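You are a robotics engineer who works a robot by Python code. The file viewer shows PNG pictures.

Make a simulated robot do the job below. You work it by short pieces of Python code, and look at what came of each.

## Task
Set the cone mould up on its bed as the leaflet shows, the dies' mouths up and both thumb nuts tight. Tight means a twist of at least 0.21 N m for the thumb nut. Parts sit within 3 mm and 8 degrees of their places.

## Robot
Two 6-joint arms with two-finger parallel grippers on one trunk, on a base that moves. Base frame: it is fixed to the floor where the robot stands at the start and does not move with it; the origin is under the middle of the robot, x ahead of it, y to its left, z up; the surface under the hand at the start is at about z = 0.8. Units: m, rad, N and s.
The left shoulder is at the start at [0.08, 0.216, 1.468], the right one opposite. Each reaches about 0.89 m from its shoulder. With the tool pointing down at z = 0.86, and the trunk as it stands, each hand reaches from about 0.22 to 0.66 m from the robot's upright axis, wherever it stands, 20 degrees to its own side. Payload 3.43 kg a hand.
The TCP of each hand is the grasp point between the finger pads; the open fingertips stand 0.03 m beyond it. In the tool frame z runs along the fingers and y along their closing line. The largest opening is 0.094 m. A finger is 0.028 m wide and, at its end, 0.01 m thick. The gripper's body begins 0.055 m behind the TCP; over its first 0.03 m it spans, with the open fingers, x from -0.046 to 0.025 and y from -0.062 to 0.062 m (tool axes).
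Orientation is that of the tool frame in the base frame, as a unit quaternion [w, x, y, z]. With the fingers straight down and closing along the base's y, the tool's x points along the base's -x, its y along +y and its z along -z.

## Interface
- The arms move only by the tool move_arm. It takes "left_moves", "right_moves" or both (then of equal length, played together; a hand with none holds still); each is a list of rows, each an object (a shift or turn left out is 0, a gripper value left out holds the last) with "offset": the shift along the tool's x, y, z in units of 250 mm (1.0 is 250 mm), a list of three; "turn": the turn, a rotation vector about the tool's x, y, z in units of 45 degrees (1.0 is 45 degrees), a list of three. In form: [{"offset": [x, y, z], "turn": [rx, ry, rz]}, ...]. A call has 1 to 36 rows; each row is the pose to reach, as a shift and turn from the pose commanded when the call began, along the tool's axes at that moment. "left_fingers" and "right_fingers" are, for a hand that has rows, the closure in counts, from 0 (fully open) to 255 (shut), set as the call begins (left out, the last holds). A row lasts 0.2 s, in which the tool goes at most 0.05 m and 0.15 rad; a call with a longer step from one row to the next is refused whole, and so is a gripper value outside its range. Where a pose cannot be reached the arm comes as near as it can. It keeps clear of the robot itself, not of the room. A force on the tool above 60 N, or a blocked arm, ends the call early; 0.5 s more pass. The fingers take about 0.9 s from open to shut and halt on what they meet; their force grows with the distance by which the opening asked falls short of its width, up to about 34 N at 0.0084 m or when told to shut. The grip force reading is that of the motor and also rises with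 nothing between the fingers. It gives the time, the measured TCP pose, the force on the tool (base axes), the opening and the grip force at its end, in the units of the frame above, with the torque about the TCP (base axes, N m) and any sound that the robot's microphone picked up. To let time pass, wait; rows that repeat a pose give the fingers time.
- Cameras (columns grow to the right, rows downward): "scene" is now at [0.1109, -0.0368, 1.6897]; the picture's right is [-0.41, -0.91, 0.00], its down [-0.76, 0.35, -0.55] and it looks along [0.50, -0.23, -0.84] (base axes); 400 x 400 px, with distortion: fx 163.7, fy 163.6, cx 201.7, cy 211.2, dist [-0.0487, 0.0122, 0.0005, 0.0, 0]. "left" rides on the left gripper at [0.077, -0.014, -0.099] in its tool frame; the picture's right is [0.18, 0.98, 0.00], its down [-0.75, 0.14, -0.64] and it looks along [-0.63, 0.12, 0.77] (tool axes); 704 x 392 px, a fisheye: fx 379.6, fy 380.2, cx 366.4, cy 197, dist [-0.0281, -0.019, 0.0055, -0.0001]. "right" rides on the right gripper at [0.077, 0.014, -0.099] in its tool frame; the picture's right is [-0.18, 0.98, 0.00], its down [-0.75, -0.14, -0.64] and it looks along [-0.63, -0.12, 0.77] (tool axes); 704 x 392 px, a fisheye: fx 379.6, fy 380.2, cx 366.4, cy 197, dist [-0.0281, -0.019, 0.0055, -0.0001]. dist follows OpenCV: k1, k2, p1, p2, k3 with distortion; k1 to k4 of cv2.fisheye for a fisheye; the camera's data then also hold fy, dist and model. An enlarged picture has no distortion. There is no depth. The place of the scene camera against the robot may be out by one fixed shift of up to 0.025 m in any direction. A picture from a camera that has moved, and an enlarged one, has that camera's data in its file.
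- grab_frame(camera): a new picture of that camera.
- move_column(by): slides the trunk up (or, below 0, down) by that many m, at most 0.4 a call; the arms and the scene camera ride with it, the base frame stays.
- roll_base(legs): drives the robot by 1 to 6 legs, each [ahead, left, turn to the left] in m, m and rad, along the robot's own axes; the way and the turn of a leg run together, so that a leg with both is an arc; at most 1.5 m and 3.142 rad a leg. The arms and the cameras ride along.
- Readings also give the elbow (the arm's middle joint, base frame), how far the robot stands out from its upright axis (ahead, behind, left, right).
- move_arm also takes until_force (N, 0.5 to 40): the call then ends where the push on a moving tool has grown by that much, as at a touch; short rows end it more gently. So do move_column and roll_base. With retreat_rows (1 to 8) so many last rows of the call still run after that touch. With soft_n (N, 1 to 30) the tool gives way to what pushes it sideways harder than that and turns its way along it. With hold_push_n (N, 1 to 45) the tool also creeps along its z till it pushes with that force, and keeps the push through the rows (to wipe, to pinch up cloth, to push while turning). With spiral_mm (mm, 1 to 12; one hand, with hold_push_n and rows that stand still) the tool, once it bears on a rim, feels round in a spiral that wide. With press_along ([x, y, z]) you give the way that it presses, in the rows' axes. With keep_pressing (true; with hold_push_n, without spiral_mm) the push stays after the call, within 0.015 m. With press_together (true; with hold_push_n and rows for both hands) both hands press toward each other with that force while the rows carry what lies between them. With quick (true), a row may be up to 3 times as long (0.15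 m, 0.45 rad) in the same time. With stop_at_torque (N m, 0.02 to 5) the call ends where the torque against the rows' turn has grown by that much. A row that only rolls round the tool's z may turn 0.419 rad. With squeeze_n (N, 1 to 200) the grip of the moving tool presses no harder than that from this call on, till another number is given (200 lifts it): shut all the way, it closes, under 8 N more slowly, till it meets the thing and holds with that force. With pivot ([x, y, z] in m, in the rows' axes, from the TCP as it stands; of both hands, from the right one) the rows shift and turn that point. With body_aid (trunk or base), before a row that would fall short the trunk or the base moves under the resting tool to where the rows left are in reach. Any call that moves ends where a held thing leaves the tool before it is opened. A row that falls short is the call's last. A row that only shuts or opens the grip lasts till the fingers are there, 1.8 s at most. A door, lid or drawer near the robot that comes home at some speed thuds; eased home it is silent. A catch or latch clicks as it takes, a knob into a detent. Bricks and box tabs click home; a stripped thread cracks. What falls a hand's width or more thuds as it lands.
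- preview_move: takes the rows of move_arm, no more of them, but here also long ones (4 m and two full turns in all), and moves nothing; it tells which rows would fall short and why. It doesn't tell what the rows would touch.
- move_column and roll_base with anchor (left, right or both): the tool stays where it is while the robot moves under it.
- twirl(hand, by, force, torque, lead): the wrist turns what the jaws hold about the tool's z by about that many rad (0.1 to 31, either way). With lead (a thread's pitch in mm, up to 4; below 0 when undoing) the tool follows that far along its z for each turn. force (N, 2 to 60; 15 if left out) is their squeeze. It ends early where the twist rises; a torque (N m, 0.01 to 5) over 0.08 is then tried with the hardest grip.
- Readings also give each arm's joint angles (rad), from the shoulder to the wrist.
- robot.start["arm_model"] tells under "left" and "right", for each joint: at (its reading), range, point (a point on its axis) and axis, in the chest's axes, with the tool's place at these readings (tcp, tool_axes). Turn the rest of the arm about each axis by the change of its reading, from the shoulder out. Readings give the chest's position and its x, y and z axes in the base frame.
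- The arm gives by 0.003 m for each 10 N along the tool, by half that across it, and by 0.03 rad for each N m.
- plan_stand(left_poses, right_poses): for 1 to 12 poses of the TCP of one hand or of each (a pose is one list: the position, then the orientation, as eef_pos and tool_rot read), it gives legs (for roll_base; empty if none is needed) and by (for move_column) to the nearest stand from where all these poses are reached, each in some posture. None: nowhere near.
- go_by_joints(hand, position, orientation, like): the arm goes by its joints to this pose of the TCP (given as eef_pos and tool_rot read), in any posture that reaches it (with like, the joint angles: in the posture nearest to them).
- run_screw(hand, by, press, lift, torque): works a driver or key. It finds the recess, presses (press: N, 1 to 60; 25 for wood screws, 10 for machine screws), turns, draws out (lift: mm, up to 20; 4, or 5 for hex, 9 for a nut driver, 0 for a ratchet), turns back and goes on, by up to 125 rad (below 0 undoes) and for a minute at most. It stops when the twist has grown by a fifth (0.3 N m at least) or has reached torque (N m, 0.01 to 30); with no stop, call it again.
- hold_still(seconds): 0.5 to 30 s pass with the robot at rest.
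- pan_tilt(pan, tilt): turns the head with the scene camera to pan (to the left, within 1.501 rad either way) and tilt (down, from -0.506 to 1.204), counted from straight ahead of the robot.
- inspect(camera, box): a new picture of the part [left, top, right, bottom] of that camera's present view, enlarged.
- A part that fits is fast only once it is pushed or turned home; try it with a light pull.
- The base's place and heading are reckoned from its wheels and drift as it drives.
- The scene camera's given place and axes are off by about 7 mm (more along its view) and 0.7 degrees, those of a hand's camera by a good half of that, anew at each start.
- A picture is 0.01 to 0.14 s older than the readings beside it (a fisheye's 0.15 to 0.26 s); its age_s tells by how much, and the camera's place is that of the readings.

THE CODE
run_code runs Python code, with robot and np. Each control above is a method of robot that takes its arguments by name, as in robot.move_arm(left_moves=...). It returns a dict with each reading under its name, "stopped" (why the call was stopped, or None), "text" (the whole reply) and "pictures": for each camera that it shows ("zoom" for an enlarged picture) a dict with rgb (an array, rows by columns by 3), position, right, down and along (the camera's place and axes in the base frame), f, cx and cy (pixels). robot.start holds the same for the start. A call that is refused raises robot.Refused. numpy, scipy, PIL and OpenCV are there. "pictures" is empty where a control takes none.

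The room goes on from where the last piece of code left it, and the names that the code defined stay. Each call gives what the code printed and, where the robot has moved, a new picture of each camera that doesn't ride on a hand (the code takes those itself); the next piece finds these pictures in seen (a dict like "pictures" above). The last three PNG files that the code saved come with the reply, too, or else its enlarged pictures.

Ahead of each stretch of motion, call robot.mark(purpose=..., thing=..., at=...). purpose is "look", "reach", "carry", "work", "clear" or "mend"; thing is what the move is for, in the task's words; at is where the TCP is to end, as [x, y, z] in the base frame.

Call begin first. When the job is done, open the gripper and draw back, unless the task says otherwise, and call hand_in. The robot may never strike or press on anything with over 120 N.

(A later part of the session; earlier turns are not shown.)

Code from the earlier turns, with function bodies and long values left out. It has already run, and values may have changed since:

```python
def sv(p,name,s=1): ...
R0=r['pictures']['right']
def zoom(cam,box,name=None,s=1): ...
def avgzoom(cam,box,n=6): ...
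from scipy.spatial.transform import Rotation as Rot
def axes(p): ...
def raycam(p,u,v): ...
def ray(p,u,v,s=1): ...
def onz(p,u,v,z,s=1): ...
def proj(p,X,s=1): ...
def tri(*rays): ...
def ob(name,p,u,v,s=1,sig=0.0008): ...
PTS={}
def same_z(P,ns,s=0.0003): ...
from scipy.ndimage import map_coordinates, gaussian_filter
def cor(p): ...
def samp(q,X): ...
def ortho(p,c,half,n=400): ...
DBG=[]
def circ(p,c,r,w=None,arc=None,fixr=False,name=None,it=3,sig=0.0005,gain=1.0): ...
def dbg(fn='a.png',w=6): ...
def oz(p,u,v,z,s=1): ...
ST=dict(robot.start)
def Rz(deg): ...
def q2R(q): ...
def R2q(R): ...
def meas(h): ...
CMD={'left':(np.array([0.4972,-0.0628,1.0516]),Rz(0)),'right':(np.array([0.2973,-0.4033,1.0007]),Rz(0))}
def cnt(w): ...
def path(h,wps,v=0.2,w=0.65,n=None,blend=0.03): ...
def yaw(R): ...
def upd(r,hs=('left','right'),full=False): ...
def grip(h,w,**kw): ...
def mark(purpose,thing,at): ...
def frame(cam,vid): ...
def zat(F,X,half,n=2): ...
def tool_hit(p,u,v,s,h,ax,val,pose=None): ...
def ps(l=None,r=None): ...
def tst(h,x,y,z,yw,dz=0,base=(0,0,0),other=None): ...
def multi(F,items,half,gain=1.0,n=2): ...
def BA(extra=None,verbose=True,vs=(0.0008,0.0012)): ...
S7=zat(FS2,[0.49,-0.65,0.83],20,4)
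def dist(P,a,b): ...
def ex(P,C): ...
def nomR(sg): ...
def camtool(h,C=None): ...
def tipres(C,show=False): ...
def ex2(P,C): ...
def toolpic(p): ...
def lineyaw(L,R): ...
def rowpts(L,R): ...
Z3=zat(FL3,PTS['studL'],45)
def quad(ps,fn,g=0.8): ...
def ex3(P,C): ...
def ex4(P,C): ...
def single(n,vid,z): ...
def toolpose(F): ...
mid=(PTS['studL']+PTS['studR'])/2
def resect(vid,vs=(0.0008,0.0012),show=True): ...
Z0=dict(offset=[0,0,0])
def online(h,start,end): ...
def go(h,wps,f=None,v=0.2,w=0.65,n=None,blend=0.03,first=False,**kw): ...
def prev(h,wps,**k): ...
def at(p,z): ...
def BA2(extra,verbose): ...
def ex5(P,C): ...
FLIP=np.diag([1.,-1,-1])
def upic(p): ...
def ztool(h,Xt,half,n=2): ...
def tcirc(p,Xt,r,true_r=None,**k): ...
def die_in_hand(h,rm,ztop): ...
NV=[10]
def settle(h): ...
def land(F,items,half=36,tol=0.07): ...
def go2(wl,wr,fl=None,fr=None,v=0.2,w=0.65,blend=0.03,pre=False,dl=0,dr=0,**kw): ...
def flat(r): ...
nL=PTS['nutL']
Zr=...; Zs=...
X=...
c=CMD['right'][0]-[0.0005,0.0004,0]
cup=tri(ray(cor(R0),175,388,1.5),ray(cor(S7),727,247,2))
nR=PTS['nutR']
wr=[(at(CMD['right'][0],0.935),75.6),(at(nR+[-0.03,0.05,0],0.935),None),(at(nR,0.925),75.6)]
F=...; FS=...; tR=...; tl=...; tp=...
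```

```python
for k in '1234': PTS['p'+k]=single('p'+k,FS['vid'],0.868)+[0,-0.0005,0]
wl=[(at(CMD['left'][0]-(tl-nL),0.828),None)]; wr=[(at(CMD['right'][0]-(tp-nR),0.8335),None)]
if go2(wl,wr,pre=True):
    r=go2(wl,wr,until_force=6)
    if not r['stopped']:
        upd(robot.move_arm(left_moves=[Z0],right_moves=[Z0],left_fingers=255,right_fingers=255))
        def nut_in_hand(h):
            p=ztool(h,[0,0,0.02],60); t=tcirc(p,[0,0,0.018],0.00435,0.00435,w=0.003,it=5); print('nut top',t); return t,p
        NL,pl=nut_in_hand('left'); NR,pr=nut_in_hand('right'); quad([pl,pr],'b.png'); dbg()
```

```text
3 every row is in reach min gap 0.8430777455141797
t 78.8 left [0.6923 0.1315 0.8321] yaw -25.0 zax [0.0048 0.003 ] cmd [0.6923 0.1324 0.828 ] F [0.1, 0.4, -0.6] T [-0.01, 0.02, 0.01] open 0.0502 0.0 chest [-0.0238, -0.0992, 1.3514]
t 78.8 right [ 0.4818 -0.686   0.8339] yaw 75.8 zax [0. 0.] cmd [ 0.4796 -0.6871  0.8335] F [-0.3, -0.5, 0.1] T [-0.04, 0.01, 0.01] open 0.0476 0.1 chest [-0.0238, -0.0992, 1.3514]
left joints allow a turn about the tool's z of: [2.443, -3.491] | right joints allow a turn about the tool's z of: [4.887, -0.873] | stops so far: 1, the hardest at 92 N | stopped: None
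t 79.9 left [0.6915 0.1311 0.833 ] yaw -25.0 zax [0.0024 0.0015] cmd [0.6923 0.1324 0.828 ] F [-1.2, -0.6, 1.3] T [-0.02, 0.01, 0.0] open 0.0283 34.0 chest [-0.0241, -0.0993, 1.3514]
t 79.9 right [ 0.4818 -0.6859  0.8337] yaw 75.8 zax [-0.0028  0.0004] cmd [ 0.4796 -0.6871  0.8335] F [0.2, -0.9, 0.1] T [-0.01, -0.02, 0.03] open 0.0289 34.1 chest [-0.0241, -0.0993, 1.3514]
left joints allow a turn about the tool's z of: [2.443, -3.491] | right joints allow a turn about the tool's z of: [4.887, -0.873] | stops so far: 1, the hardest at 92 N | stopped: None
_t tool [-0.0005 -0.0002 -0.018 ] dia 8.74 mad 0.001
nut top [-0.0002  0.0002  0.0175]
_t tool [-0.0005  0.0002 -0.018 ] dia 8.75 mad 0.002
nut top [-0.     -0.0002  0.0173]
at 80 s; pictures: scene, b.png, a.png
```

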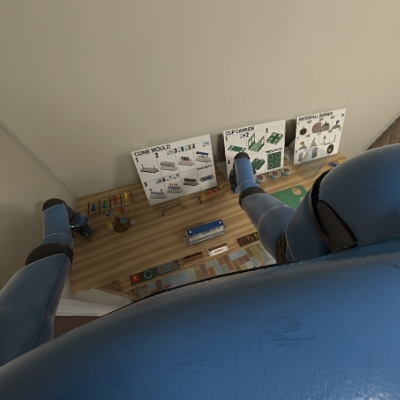

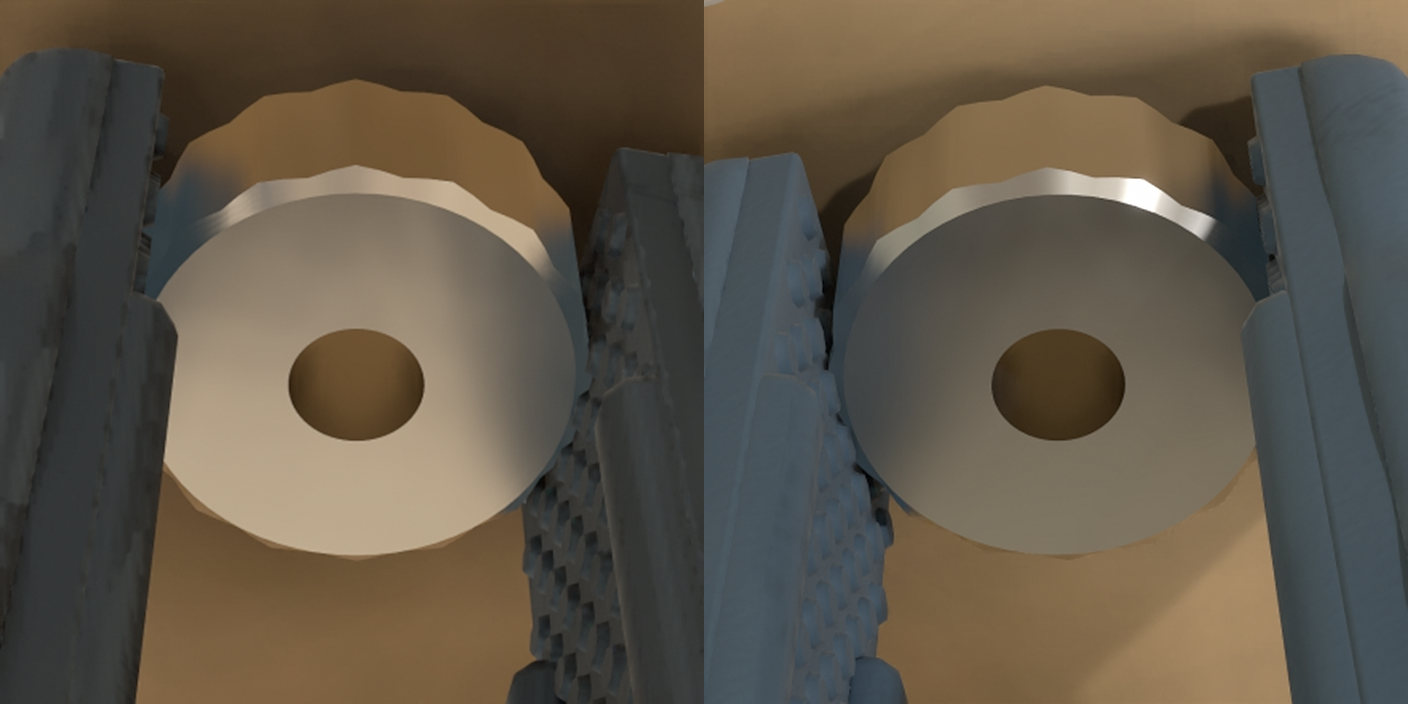

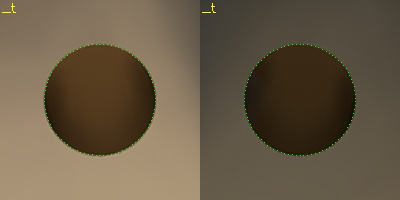

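```python
sL,sR=PTS['studL'],PTS['studR']
# pitch of the thread from the earlier close picture
q=cor(Z3); d=(q['position']-sL)*[1,1,0]; d/=np.linalg.norm(d); zs=np.linspace(0.870,0.880,400); sp=0
for a in np.linspace(-0.9,0.9,15):
    I=samp(q,np.array([at(sL+Rot.from_euler('z',a).apply(d)*0.0038,z) for z in zs])).mean(1); I=(I-gaussian_filter(I,50))*np.hanning(400); sp=sp+abs(np.fft.rfft(I,8000))**2
fr=np.fft.rfftfreq(8000,zs[1]-zs[0]); print('pitch mm',1000/fr[(sp*(fr>300)).argmax()])
mark('carry','left thumb nut',at(sL,0.914))
r=robot.move_column(by=0.07)
for h in CMD: CMD[h]=(CMD[h][0]+[0,0,0.07],CMD[h][1])
upd(r)
wl=[([0.60,0.11,0.95],None),([0.46,-0.04,0.95],None),(at(sL+[0.006,0.012,0],0.94),None),(at(sL+[0.001,-0.0015,0],0.917),-25)]
wr=[([0.46,-0.675,0.93],None),([0.38,-0.60,0.94],75.6)]
if go2(wl,wr,pre=True,v=0.22):
    go2(wl,wr,v=0.22)
    F=settle('left'); sv(F,'b.png',1.5)
    tl,Rl=land(F,[('p2',0.00197),('p3',0.00197),('p4',0.00197),('studR',0.003)])
    NL,pl=nut_in_hand('left'); e=tl+Rl@(NL+[0,0,0.016])-sL; print(tl,Rl[:,2],'bot',e); dbg()
```

```text
pitch mm 1.2531328320797284
t 81.3 left [0.6914 0.1307 0.9031] yaw -25.0 zax [0.0028 0.0035] cmd [0.6923 0.1324 0.898 ] F [0.0, -0.5, -0.2] T [-0.04, 0.01, 0.01] open 0.0283 33.8 chest [-0.0229, -0.0986, 1.4194]
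t 81.3 right [ 0.4805 -0.6866  0.904 ] yaw 75.8 zax [-0.0028  0.0004] cmd [ 0.4796 -0.6871  0.9035] F [-0.6, 0.3, -0.2] T [0.02, 0.01, 0.01] open 0.0289 34.1 chest [-0.0229, -0.0986, 1.4194]
stops so far: 1, the hardest at 92 N | stopped: None
16 every row is in reach min gap 0.2963351950224994
t 85.1 left [ 0.3652 -0.3056  0.9191] yaw -24.8 zax [0.0043 0.0011] cmd [ 0.3657 -0.304   0.917 ] F [0.5, -0.4, -1.0] T [0.0, 0.0, 0.0] open 0.0283 34.1 chest [-0.0229, -0.0983, 1.4194]
t 85.1 right [ 0.381  -0.5978  0.9394] yaw 75.9 zax [-0.0028  0.0003] cmd [ 0.38 -0.6   0.94] F [0.1, -1.0, -0.9] T [0.01, -0.01, -0.02] open 0.0289 34.0 chest [-0.0229, -0.0983, 1.4194]
left joints allow a turn about the tool's z of: [3.491, -2.443] | right joints allow a turn about the tool's z of: [4.887, -1.047] | stops so far: 1, the hardest at 92 N | stopped: None
p2 l21 [ 0.3505 -0.3614  0.868 ] dia 3.94 mad 0.017 
p3 l21 [ 0.3431 -0.3903  0.868 ] dia 3.93 mad 0.017 
p4 l21 [ 0.3357 -0.4192  0.868 ] dia 3.92 mad 0.017 
studR l21 [ 0.3274 -0.4484  0.8821] dia 5.93 mad 0.016 
l21 [-0.0005 -0.0005  0.0003 -0.0005  0.0003  0.0003] {'p2': 0.01, 'p3': 0.07, 'p4': 0.08, 'studR': 0.18}
_t tool [-0.0006 -0.0002 -0.018 ] dia 8.73 mad 0.004
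nut top [-0.0004  0.0002  0.0176]
[ 0.3634 -0.3058  0.9206] [ 0.0034  0.003  -1.    ] bot [-0.0008 -0.0032  0.0049]
at 86 s; pictures: scene, b.png, a.png
```

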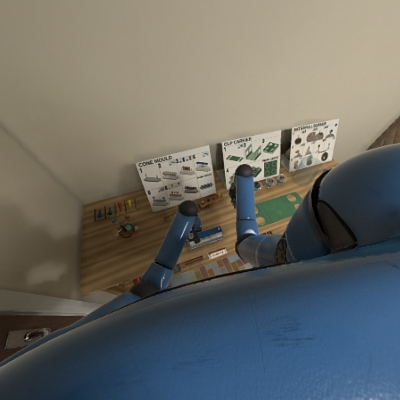

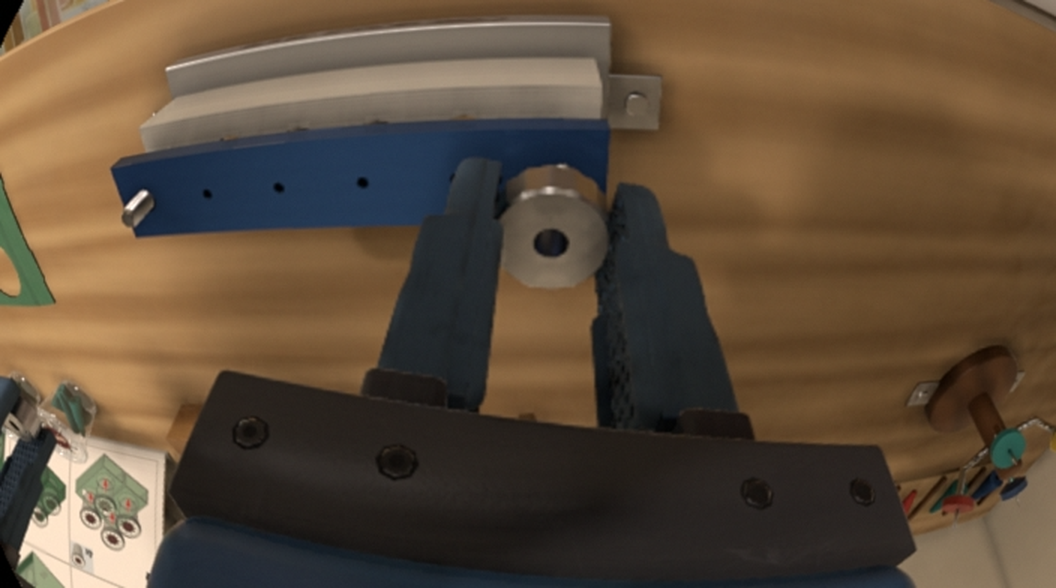

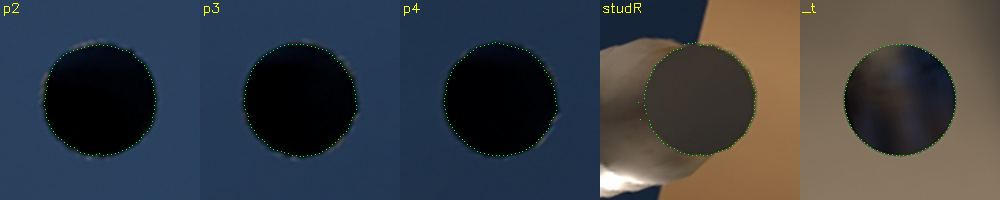

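```python
go('left',[(CMD['left'][0]-e*[1,1,0]-[0,0,0.002],None)],n=2)
F=settle('left')
LM=[('p2',0.00197),('p3',0.00197),('p4',0.00197),('studR',0.003)]
tl,Rl=land(F,LM); e=tl+Rl@(NL+[0,0,0.016])-sL; print(tl,Rl[:,2],'bot',e)
q=zat(F,PTS['boltL'],30); circ(q,PTS['boltL']-[0,0,0.0005],0.0044,w=0.0008,arc=(-70,70),fixr=True,name='_b'); print(PTS['boltL']); dbg()
```

```text
t 86.2 left [ 0.3665 -0.3     0.9173] yaw -25.1 zax [0.0028 0.0035] cmd [ 0.3665 -0.3008  0.915 ] F [0.5, -0.6, -0.6] T [0.03, 0.01, 0.0] open 0.0283 33.8 chest [-0.0231, -0.0986, 1.4194]
left joints allow a turn about the tool's z of: [3.491, -2.443] | stops so far: 1, the hardest at 92 N | stopped: None
p2 l22 [ 0.3506 -0.3624  0.868 ] dia 3.97 mad 0.017 
p3 l22 [ 0.3431 -0.3915  0.868 ] dia 3.95 mad 0.017 
p4 l22 [ 0.3357 -0.4207  0.868 ] dia 3.94 mad 0.016 
studR l22 [ 0.3273 -0.4503  0.8821] dia 5.98 mad 0.016 
l22 [-0.0002 -0.     -0.0006  0.0001  0.0003  0.0004] {'p2': 0.02, 'p3': 0.07, 'p4': 0.09, 'studR': 0.16}
[ 0.3642 -0.3016  0.9178] [ 0.0045  0.0025 -1.    ] bot [0.     0.001  0.0021]
_b l22 [ 0.3726 -0.2726  0.8065] dia 8.80 mad 0.035
[ 0.3724 -0.2724  0.807 ]
at 87 s; pictures: scene, a.png
```

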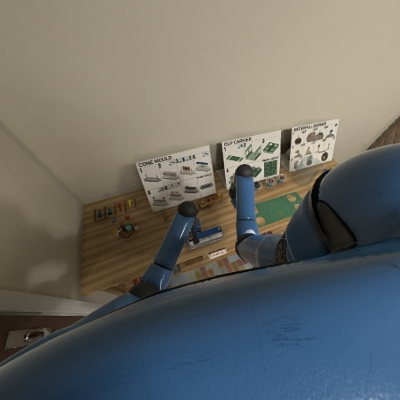

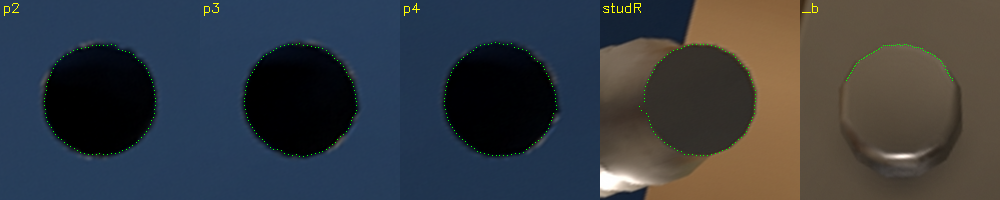

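```python
c=CMD['left'][0]-[0,0.0006,0]
r=go('left',[(at(c,0.9145),None),(at(c,0.899),None)],until_force=4,blend=0.0005,v=0.015)
F=settle('left'); tl,Rl=land(F,LM); NL,pl=nut_in_hand('left'); e=tl+Rl@(NL+[0,0,0.016])-sL; print(tl,Rl[:,2],'bot',e,ST['left_contact_force']); DBG.clear(); quad([pl],'b.png')
```

```text
t 88.6 left [ 0.3665 -0.3023  0.9064] yaw -25.1 zax [0.0024 0.0015] cmd [ 0.3665 -0.3014  0.9064] F [-0.1, 0.4, -1.2] T [0.02, 0.02, 0.02] open 0.0284 33.9 chest [-0.0231, -0.0986, 1.4194]
left joints allow a turn about the tool's z of: [3.491, -2.443] | stops so far: 1, the hardest at 92 N | stopped in row 7 (left hand): the force on the tool changed by as much as was asked; the commanded pose now lies on the row's line, as far along as the tool got | stopped: stopped in row 7 (left hand): the force on the tool changed by as much as was asked; the commanded pose now lies on the row's line, as far along as the tool got
p2 l23 [ 0.3503 -0.3612  0.868 ] dia 3.97 mad 0.017 
p3 l23 [ 0.3429 -0.3903  0.868 ] dia 3.95 mad 0.017 
p4 l23 [ 0.3355 -0.4193  0.868 ] dia 3.94 mad 0.017 
studR l23 [ 0.3272 -0.4489  0.8821] dia 5.96 mad 0.016 
l23 [-0.0001 -0.0009 -0.0002 -0.0002  0.0002  0.0002] {'p2': 0.04, 'p3': 0.07, 'p4': 0.1, 'studR': 0.16}
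_t tool [-0.0008 -0.0002 -0.018 ] dia 8.71 mad 0.015
nut top [-0.0008  0.0002  0.0179]
[ 0.3645 -0.3027  0.9066] [ 0.0036  0.0016 -1.    ] bot [ 0.0007 -0.0002 -0.0094] [-0.1, -0.1, -2.4]
at 89 s; pictures: scene, b.png
```

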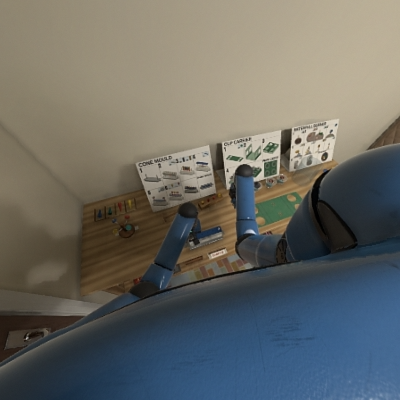

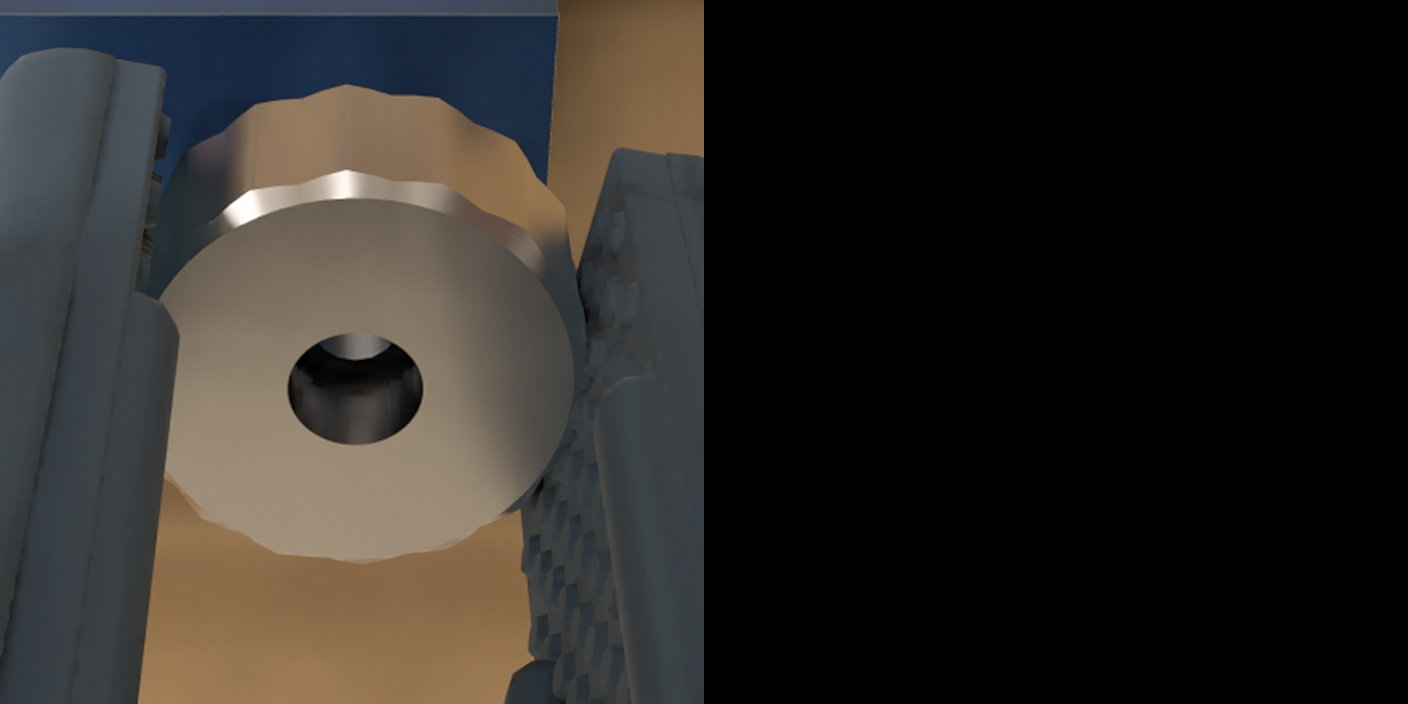

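```python
mark('work','left thumb nut',at(sL,0.902))
r=upd(robot.twirl(hand='left',by=18,lead=1.25),full=True); CMD['left']=meas('left')
F=settle('left'); sv(F,'b.png',1.5)
tl,Rl=land(F,[('p1',0.00197)]+LM); NL,pl=nut_in_hand('left'); print(tl,'nut top',tl+Rl@NL); dbg(); quad([pl],'c.png')
```

```text
t: 131.2
left_eef_pos: [0.3655, -0.3022, 0.9019]
left_tool_rot: [0.003, 0.979, 0.202, 0.004]
left_contact_force: [-0.5, 0.0, 0.1]
left_mean force: [-0.56, 0.05, 0.59]
left_torque: [0.0, 0.0, 0.0]
left_opening: 0.0444
left_grip_force: 0.1
left_joint angles: [-0.799, 0.367, 0.0, 1.358, -0.007, -1.716, -1.759]
left_elbow: [0.1859, -0.041, 1.0978]
right_eef_pos: [0.381, -0.5983, 0.9394]
right_tool_rot: [-0.001, -0.614, 0.789, 0.001]
right_contact_force: [0.5, 0.4, -0.9]
right_mean force: [-0.06, -0.51, -0.87]
right_torque: [0.01, -0.02, -0.01]
right_opening: 0.0289
right_grip_force: 34.4
right_joint angles: [0.466, 0.298, 0.0, 1.576, -0.002, -1.876, -1.965]
right_elbow: [0.1291, -0.4136, 1.0834]
trunk travel left (down, up): [-0.752, 0.088]
robot x, y, heading: [-0.0246, -0.1003, -0.177]
stands out: [0.539, 0.362, 0.361, 0.524]
chest position: [-0.023, -0.0987, 1.4194]
chest axes: [[0.9844, -0.1762, -0.0004], [0.1762, 0.9844, 0.0002], [0.0003, -0.0003, 1.0]]
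head pan, tilt: [-0.426, 0.988]
stops so far: 1, the hardest at 92 N
fingers rolled: 17.994
strokes: 7
p1 l24 [ 0.3582 -0.3334  0.868 ] dia 2.84 mad 0.162 DROPPED
p2 l24 [ 0.3502 -0.3621  0.868 ] dia 4.61 mad 0.267 DROPPED
p3 l24 [ 0.3428 -0.3913  0.868 ] dia 4.90 mad 0.189 DROPPED
p4 l24 [ 0.3347 -0.4197  0.868 ] dia 3.84 mad 0.222 DROPPED
studR l24 [ 0.3274 -0.4501  0.8821] dia 5.72 mad 0.223 DROPPED
l24 [0. 0. 0. 0. 0. 0.] {}
_t tool [ 0.001   0.0005 -0.018 ] dia 5.96 mad 0.033
nut top [-0.034   0.0059  0.0708]
[ 0.364  -0.3025  0.9034] nut top [ 0.3358 -0.3216  0.8324]
at 132 s; pictures: scene, b.png, a.png, c.png
```

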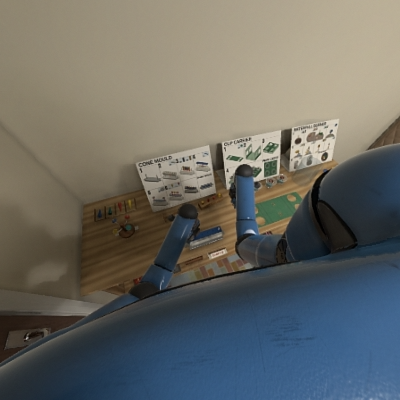

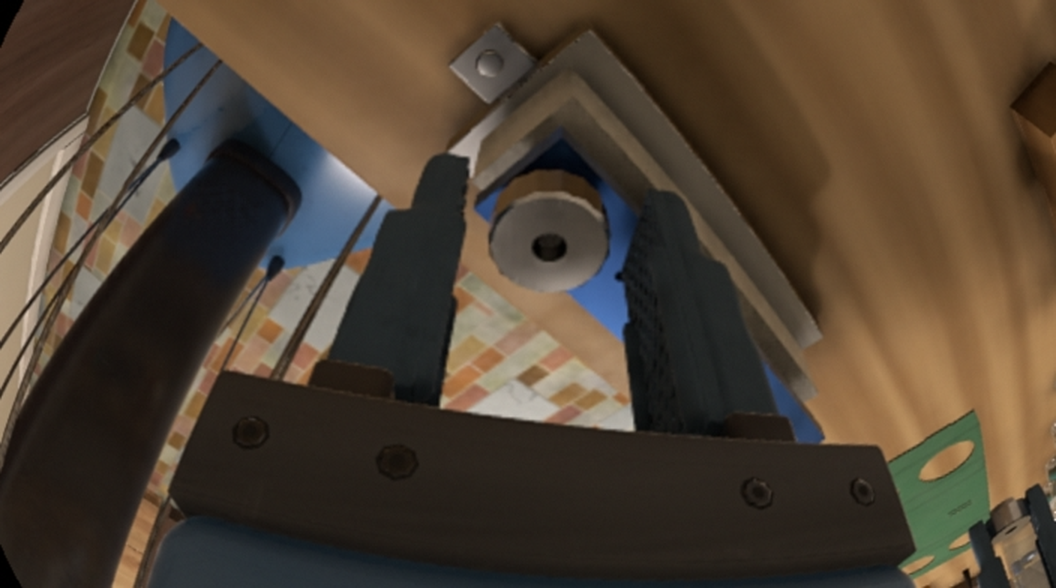

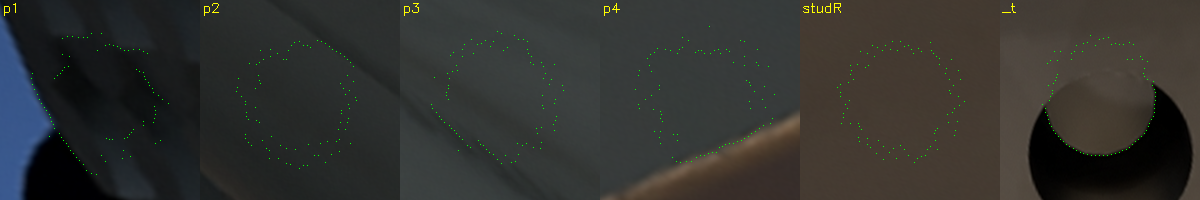

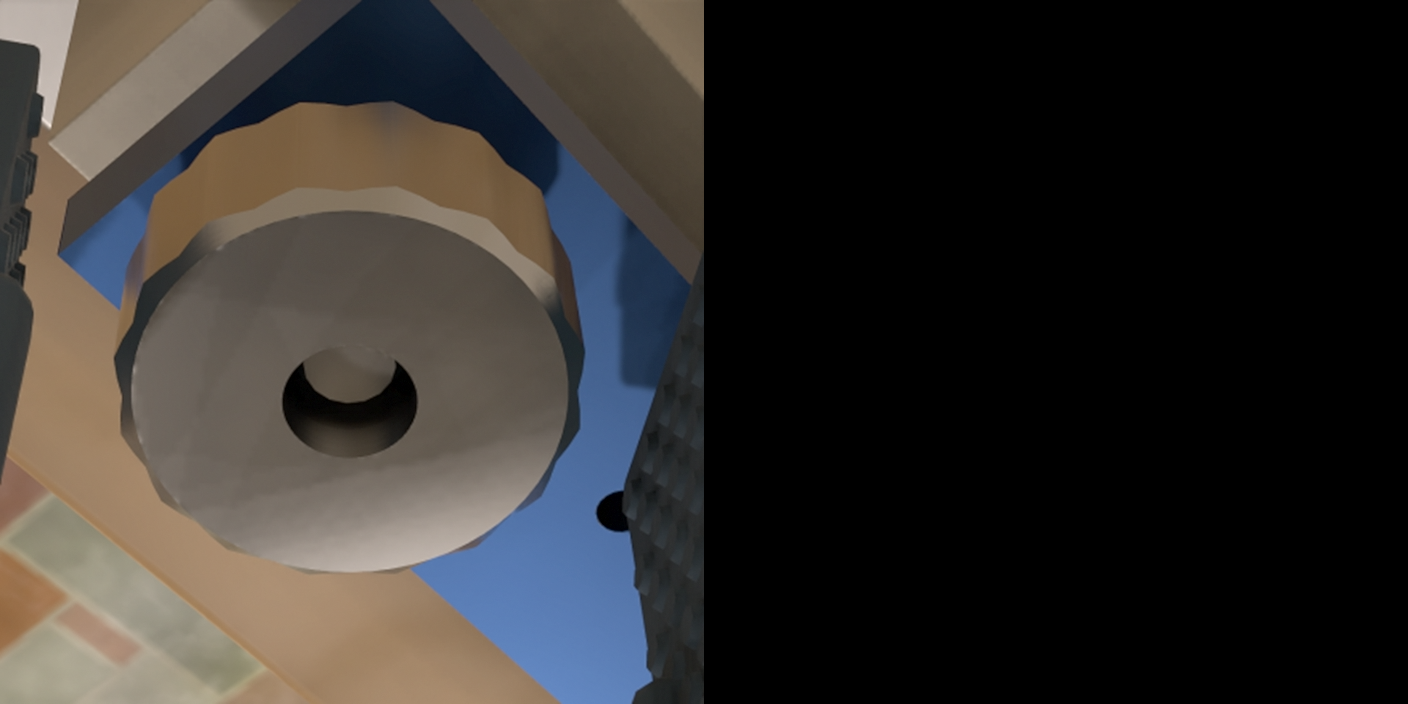

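```python
def nut_over_tip(p,bore,tip):
    q=upic(p)
    a,ra=circ(q,onz(q,*bore,-0.018),0.00435,w=0.0005,arc=(60,300),name='_bore')
    a=q['position']+(a-q['position'])*0.00435/ra
    b,rb=circ(q,onz(q,*tip,a[2]),0.00293,w=0.0004,arc=(95,265),name='_tip')
    o=q['position']; s=np.linalg.norm((a-o)[:2])/np.linalg.norm((b-o)[:2]); print('nut top in tool',FLIP@a,'above tip',(s-1)*(o[2]-a[2]))
nut_over_tip(pl,(350,401),(350,366)); dbg()
```

```text
_bore tool [-0.0019 -0.0001 -0.018 ] dia 8.73 mad 0.016
_tip tool [ 0.0012  0.0005 -0.0176] dia 5.91 mad 0.016
nut top in tool [-0.0017  0.      0.0176] above tip 0.004431887111780313
at 132 s; pictures: a.png
```

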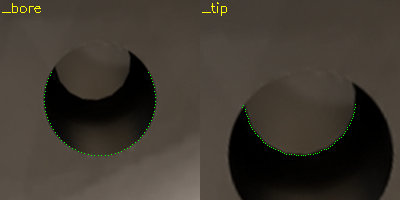

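```python
FRb=frame('right','ry'); before=zat(FRb,sR-[0,0,0.015],45,3)
r=upd(robot.twirl(hand='left',by=12,lead=1.25,torque=0.3),('left',)); CMD['left']=meas('left')
F=settle('left'); sv(F,'b.png',1.5); pl=ztool('left',[0,0,0.02],60); after=zat(FRb,sR-[0,0,0.015],45,3)
quad([pl,pl,before,after],'c.png')
```

```text
t 164.3 left [ 0.3664 -0.3017  0.9   ] yaw -125.0 zax [ 0.019  -0.0104] cmd [ 0.3655 -0.3022  0.9019] F [0.5, -0.3, 0.1] T [0.0, -0.04, 0.0] open 0.0423 0.1 chest [-0.0233, -0.0986, 1.4195]
stops so far: 1, the hardest at 92 N | fingers rolled: 12.008 | strokes: 5 | stopped: None
at 165 s; pictures: scene, b.png, c.png
```

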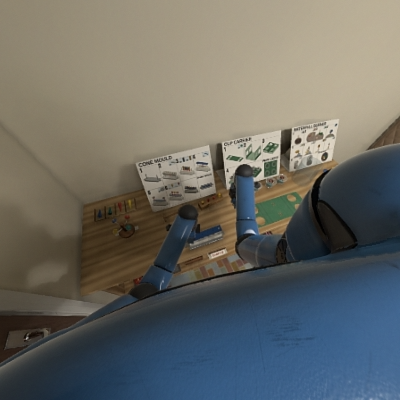

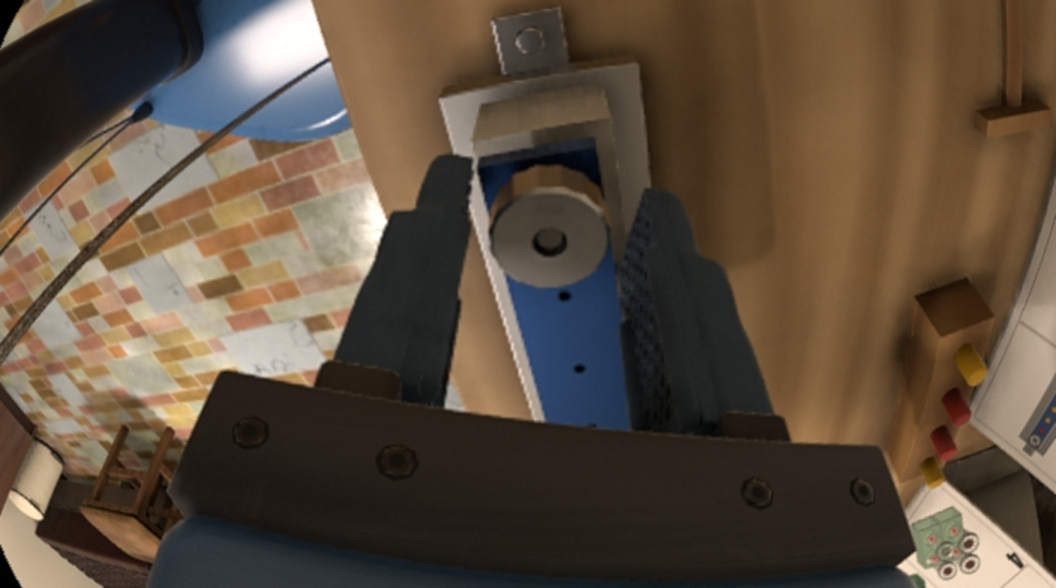

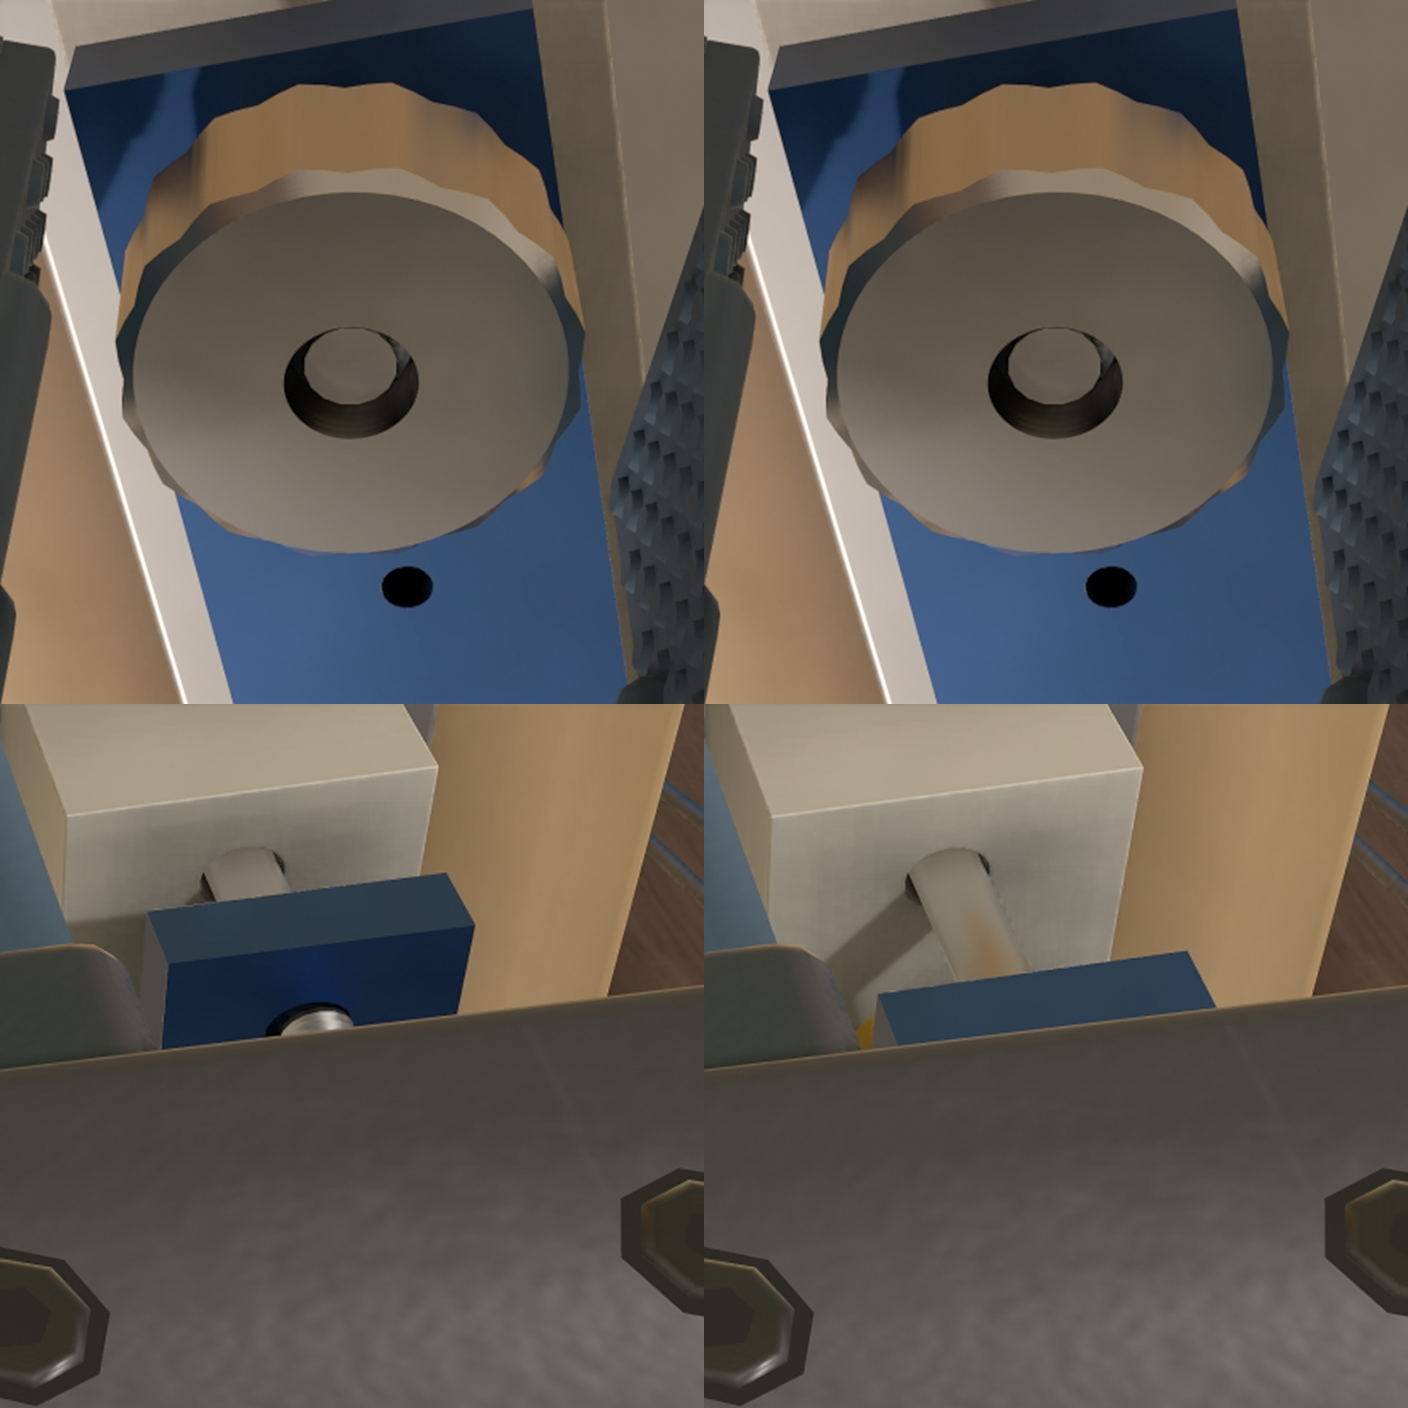

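```python
nut_over_tip(pl,(351,382),(351,366)); DBG.clear()
for (a,b) in (((148,208),(174,290)),((446,169),(484,247))):
    X=oz(before,*a,0.860); o,d=ray(cor(after),*b); t=(X-o)[:2]@d[:2]/(d[:2]@d[:2]); print(X,o+t*d)
FS=frame('scene','sx'); SZ=zat(FS,mid,22,4); sv(SZ,'a.png',2.5)
print(ST['left_joint angles'])
```

```text
_bore tool [-0.0005  0.0001 -0.018 ] dia 8.64 mad 0.017
_tip tool [ 0.0004  0.0003 -0.0188] dia 6.01 mad 0.016
nut top in tool [-0.001  -0.      0.0188] above tip 0.002046895750522177
[ 0.3407 -0.4693  0.86  ] [ 0.3413 -0.4693  0.872 ]
[ 0.31   -0.4617  0.86  ] [ 0.3105 -0.4617  0.8715]
[-0.803, 0.36, 0.0, 1.363, -0.01, -1.703, -1.201]
at 165 s; pictures: a.png
```

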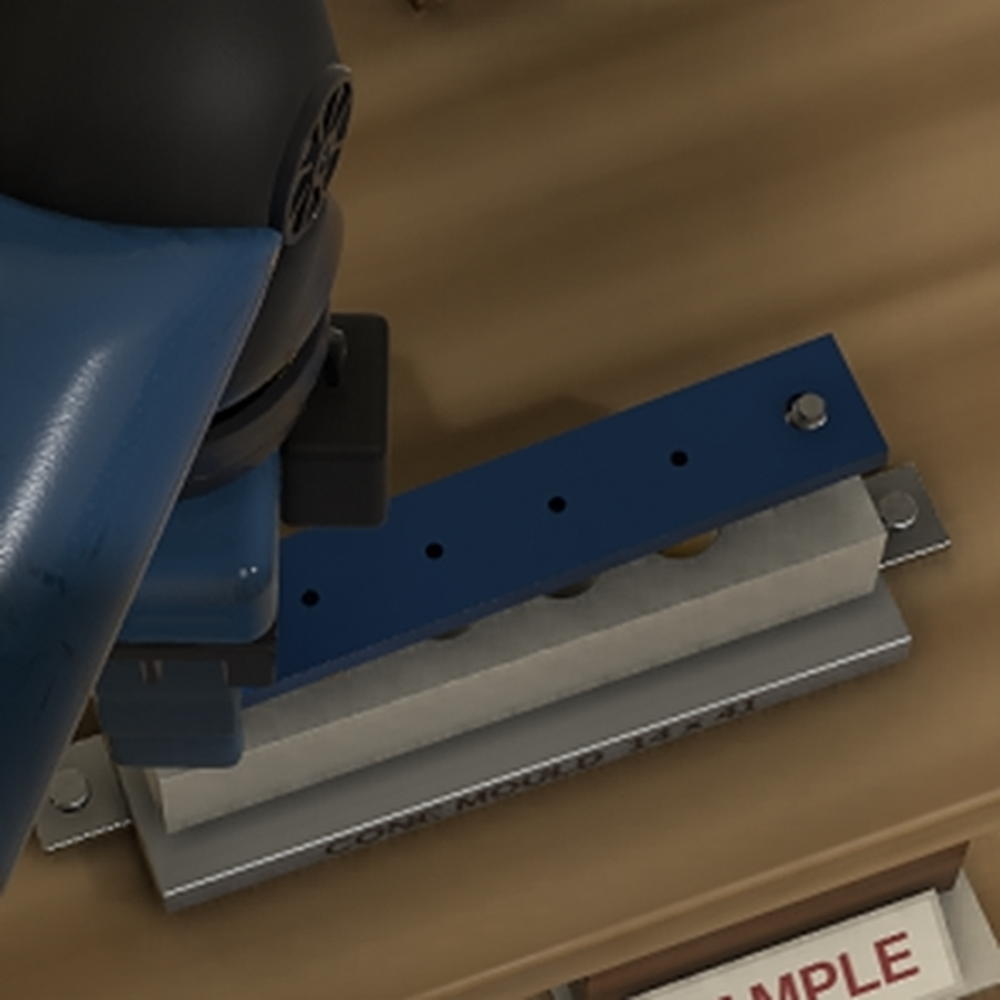

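```python
def spin(h,ang,lead=0.00125,rate=0.3,**kw):
    n=max(2,int(np.ceil(abs(ang)/rate))+1); w=np.ones(n); w[0]=w[-1]=0.5; s=np.cumsum(w)/w.sum()
    rows=[dict(offset=[0,0,float(lead*ang*x/(2*np.pi)/0.25)],turn=[0,0,float(ang*x/(np.pi/4))]) for x in s]
    j0=ST[h+'_joint angles'][6]
    r=robot.move_arm(**{h+'_moves':rows},**kw); ST.update({k:v for k,v in r.items() if k!='pictures'})
    p,R=CMD[h]; did=(ST[h+'_joint angles'][6]-j0)*(-1 if h=='left' else 1)
    a=did if r['stopped'] else ang
    CMD[h]=(p+R[:,2]*lead*a/(2*np.pi),R@Rot.from_rotvec([0,0,a]).as_matrix()); print('turned',did); return upd(r,(h,))
p,R=meas('left'); X=p+R@np.array([-0.001,0,0.025])
mark('mend','left thumb nut',X+[0,0,0.025])
go('left',[(X+[0,0,0.025],yaw(R))],f=0.036); grip('left',0,squeeze_n=15)
spin('left',-2.7)
F=settle('left'); after=zat(FRb,sR-[0,0,0.015],45,3); pl=ztool('left',[0,0,0.02],60); quad([before,after,pl,zat(FS,mid,22,2)],'c.png')
```

```text
t 165.9 left [ 0.3649 -0.3034  0.8997] yaw -124.9 zax [-0.0028  0.0053] cmd [ 0.3662 -0.3028  0.8998] F [-1.0, -0.3, -0.5] T [-0.02, 0.01, 0.02] open 0.0365 0.1 chest [-0.0232, -0.0986, 1.4194]
left joints allow a turn about the tool's z of: [1.745, -4.189] | stops so far: 1, the hardest at 92 N | stopped: None
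t 167.1 left [ 0.3649 -0.3035  0.8997] yaw -124.9 zax [-0.0037  0.0071] cmd [ 0.3662 -0.3028  0.8998] F [-1.5, 0.5, 0.6] T [-0.06, 0.0, -0.06] open 0.0275 13.4 chest [-0.0234, -0.0984, 1.4195]
left joints allow a turn about the tool's z of: [1.745, -4.189] | stops so far: 1, the hardest at 92 N | stopped: None
turned -2.702
t 169.7 left [ 0.3674 -0.3006  0.9018] yaw 30.0 zax [0.0067 0.0059] cmd [ 0.3662 -0.3028  0.9003] F [6.0, 4.8, 0.1] T [0.08, -0.06, -0.06] open 0.0275 13.1 chest [-0.0231, -0.0984, 1.4203]
left joints allow a turn about the tool's z of: [4.363, -1.396] | stops so far: 1, the hardest at 92 N | stopped: None
at 170 s; pictures: scene, c.png
```

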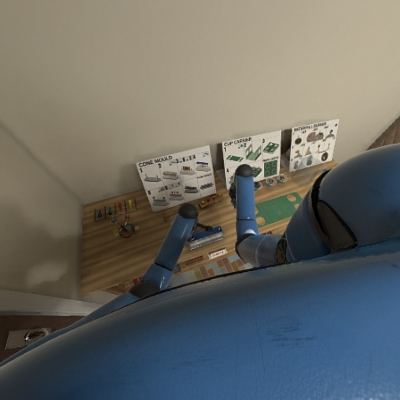

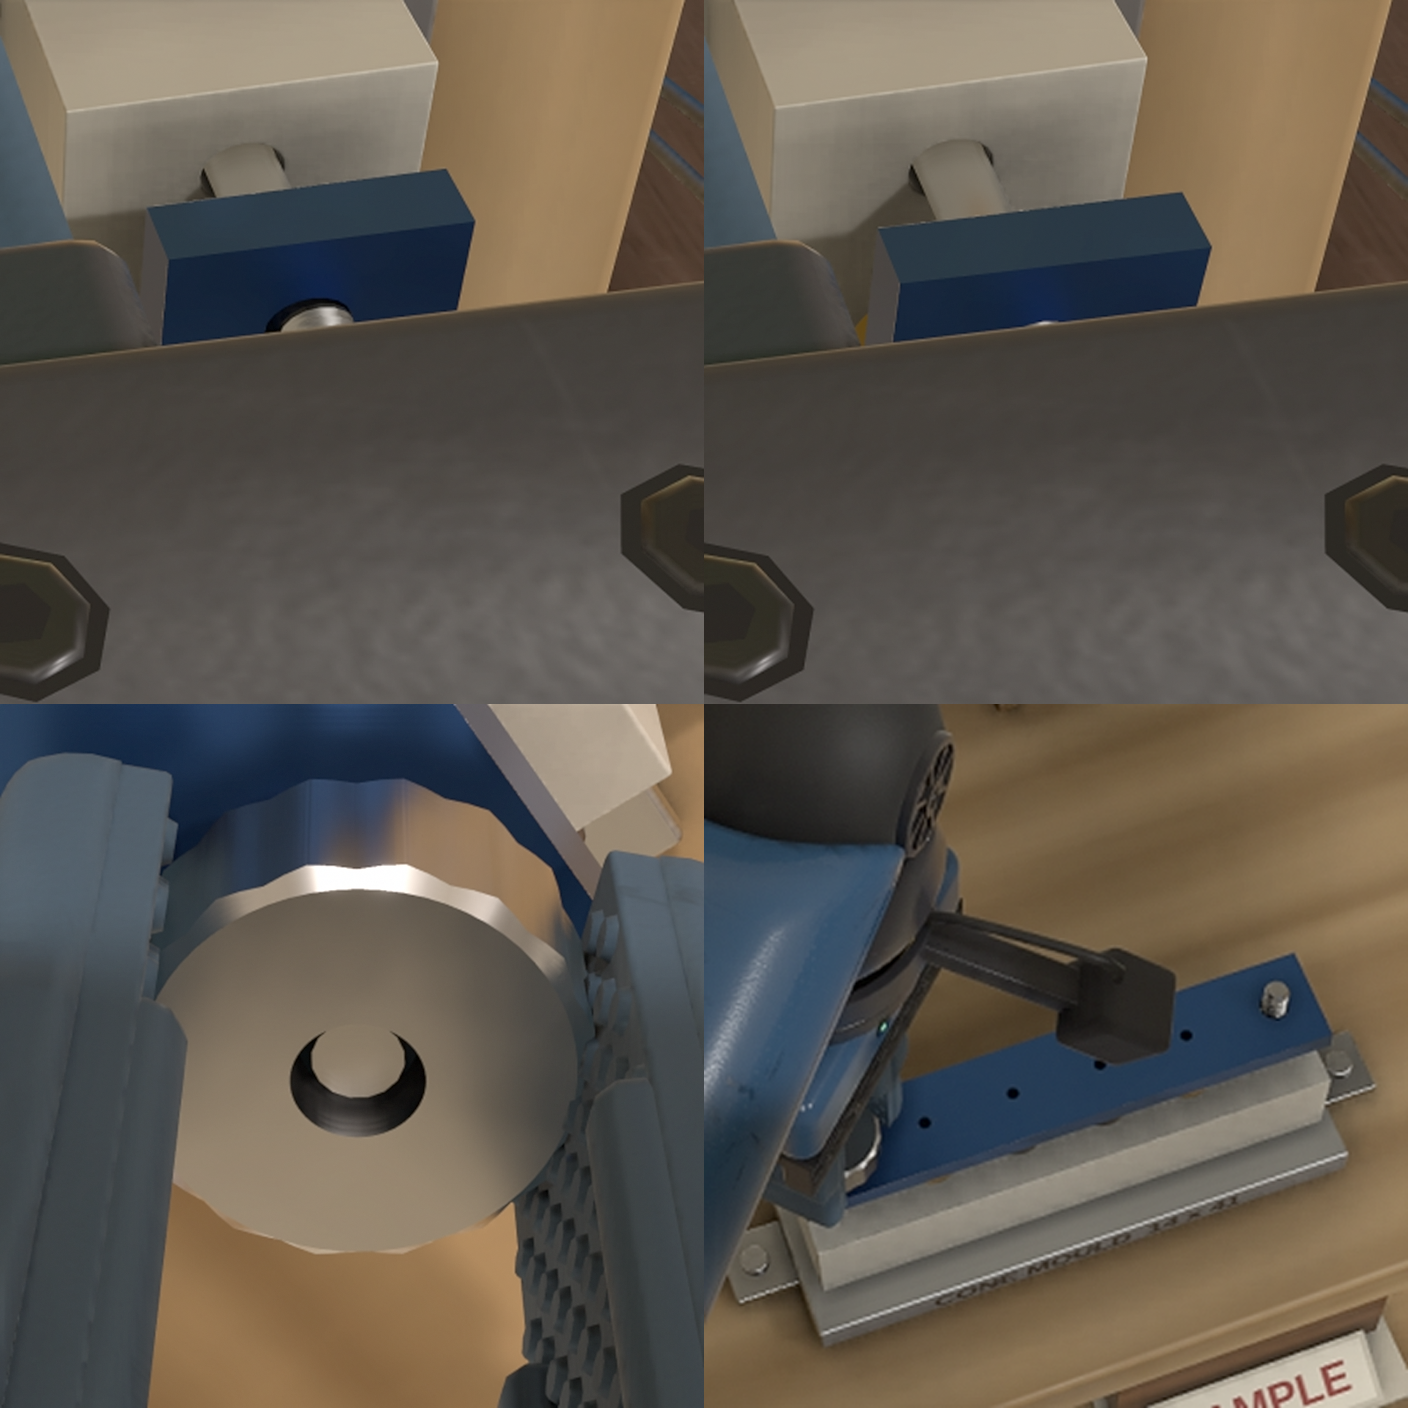

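```python
p,R=CMD['left']
rows,end=path('left',[(p+[0.0009,0.0008,0.0002],yaw(R)+69)],w=0.7)
r=robot.move_arm(left_moves=rows); CMD['left']=end; upd(r,('left',))
F=settle('left'); after=zat(FRb,sR-[0,0,0.015],45,3); quad([before,after],'c.png')
```

```text
t 172.8 left [ 0.3656 -0.3     0.9013] yaw 99.2 zax [-0.0048  0.0067] cmd [ 0.3671 -0.302   0.9005] F [-0.5, 3.7, 1.6] T [0.05, -0.04, -0.08] open 0.0275 13.3 chest [-0.0243, -0.0975, 1.4215]
left joints allow a turn about the tool's z of: [5.585, -0.175] | stops so far: 1, the hardest at 92 N | stopped: None
at 173 s; pictures: scene, c.png
```

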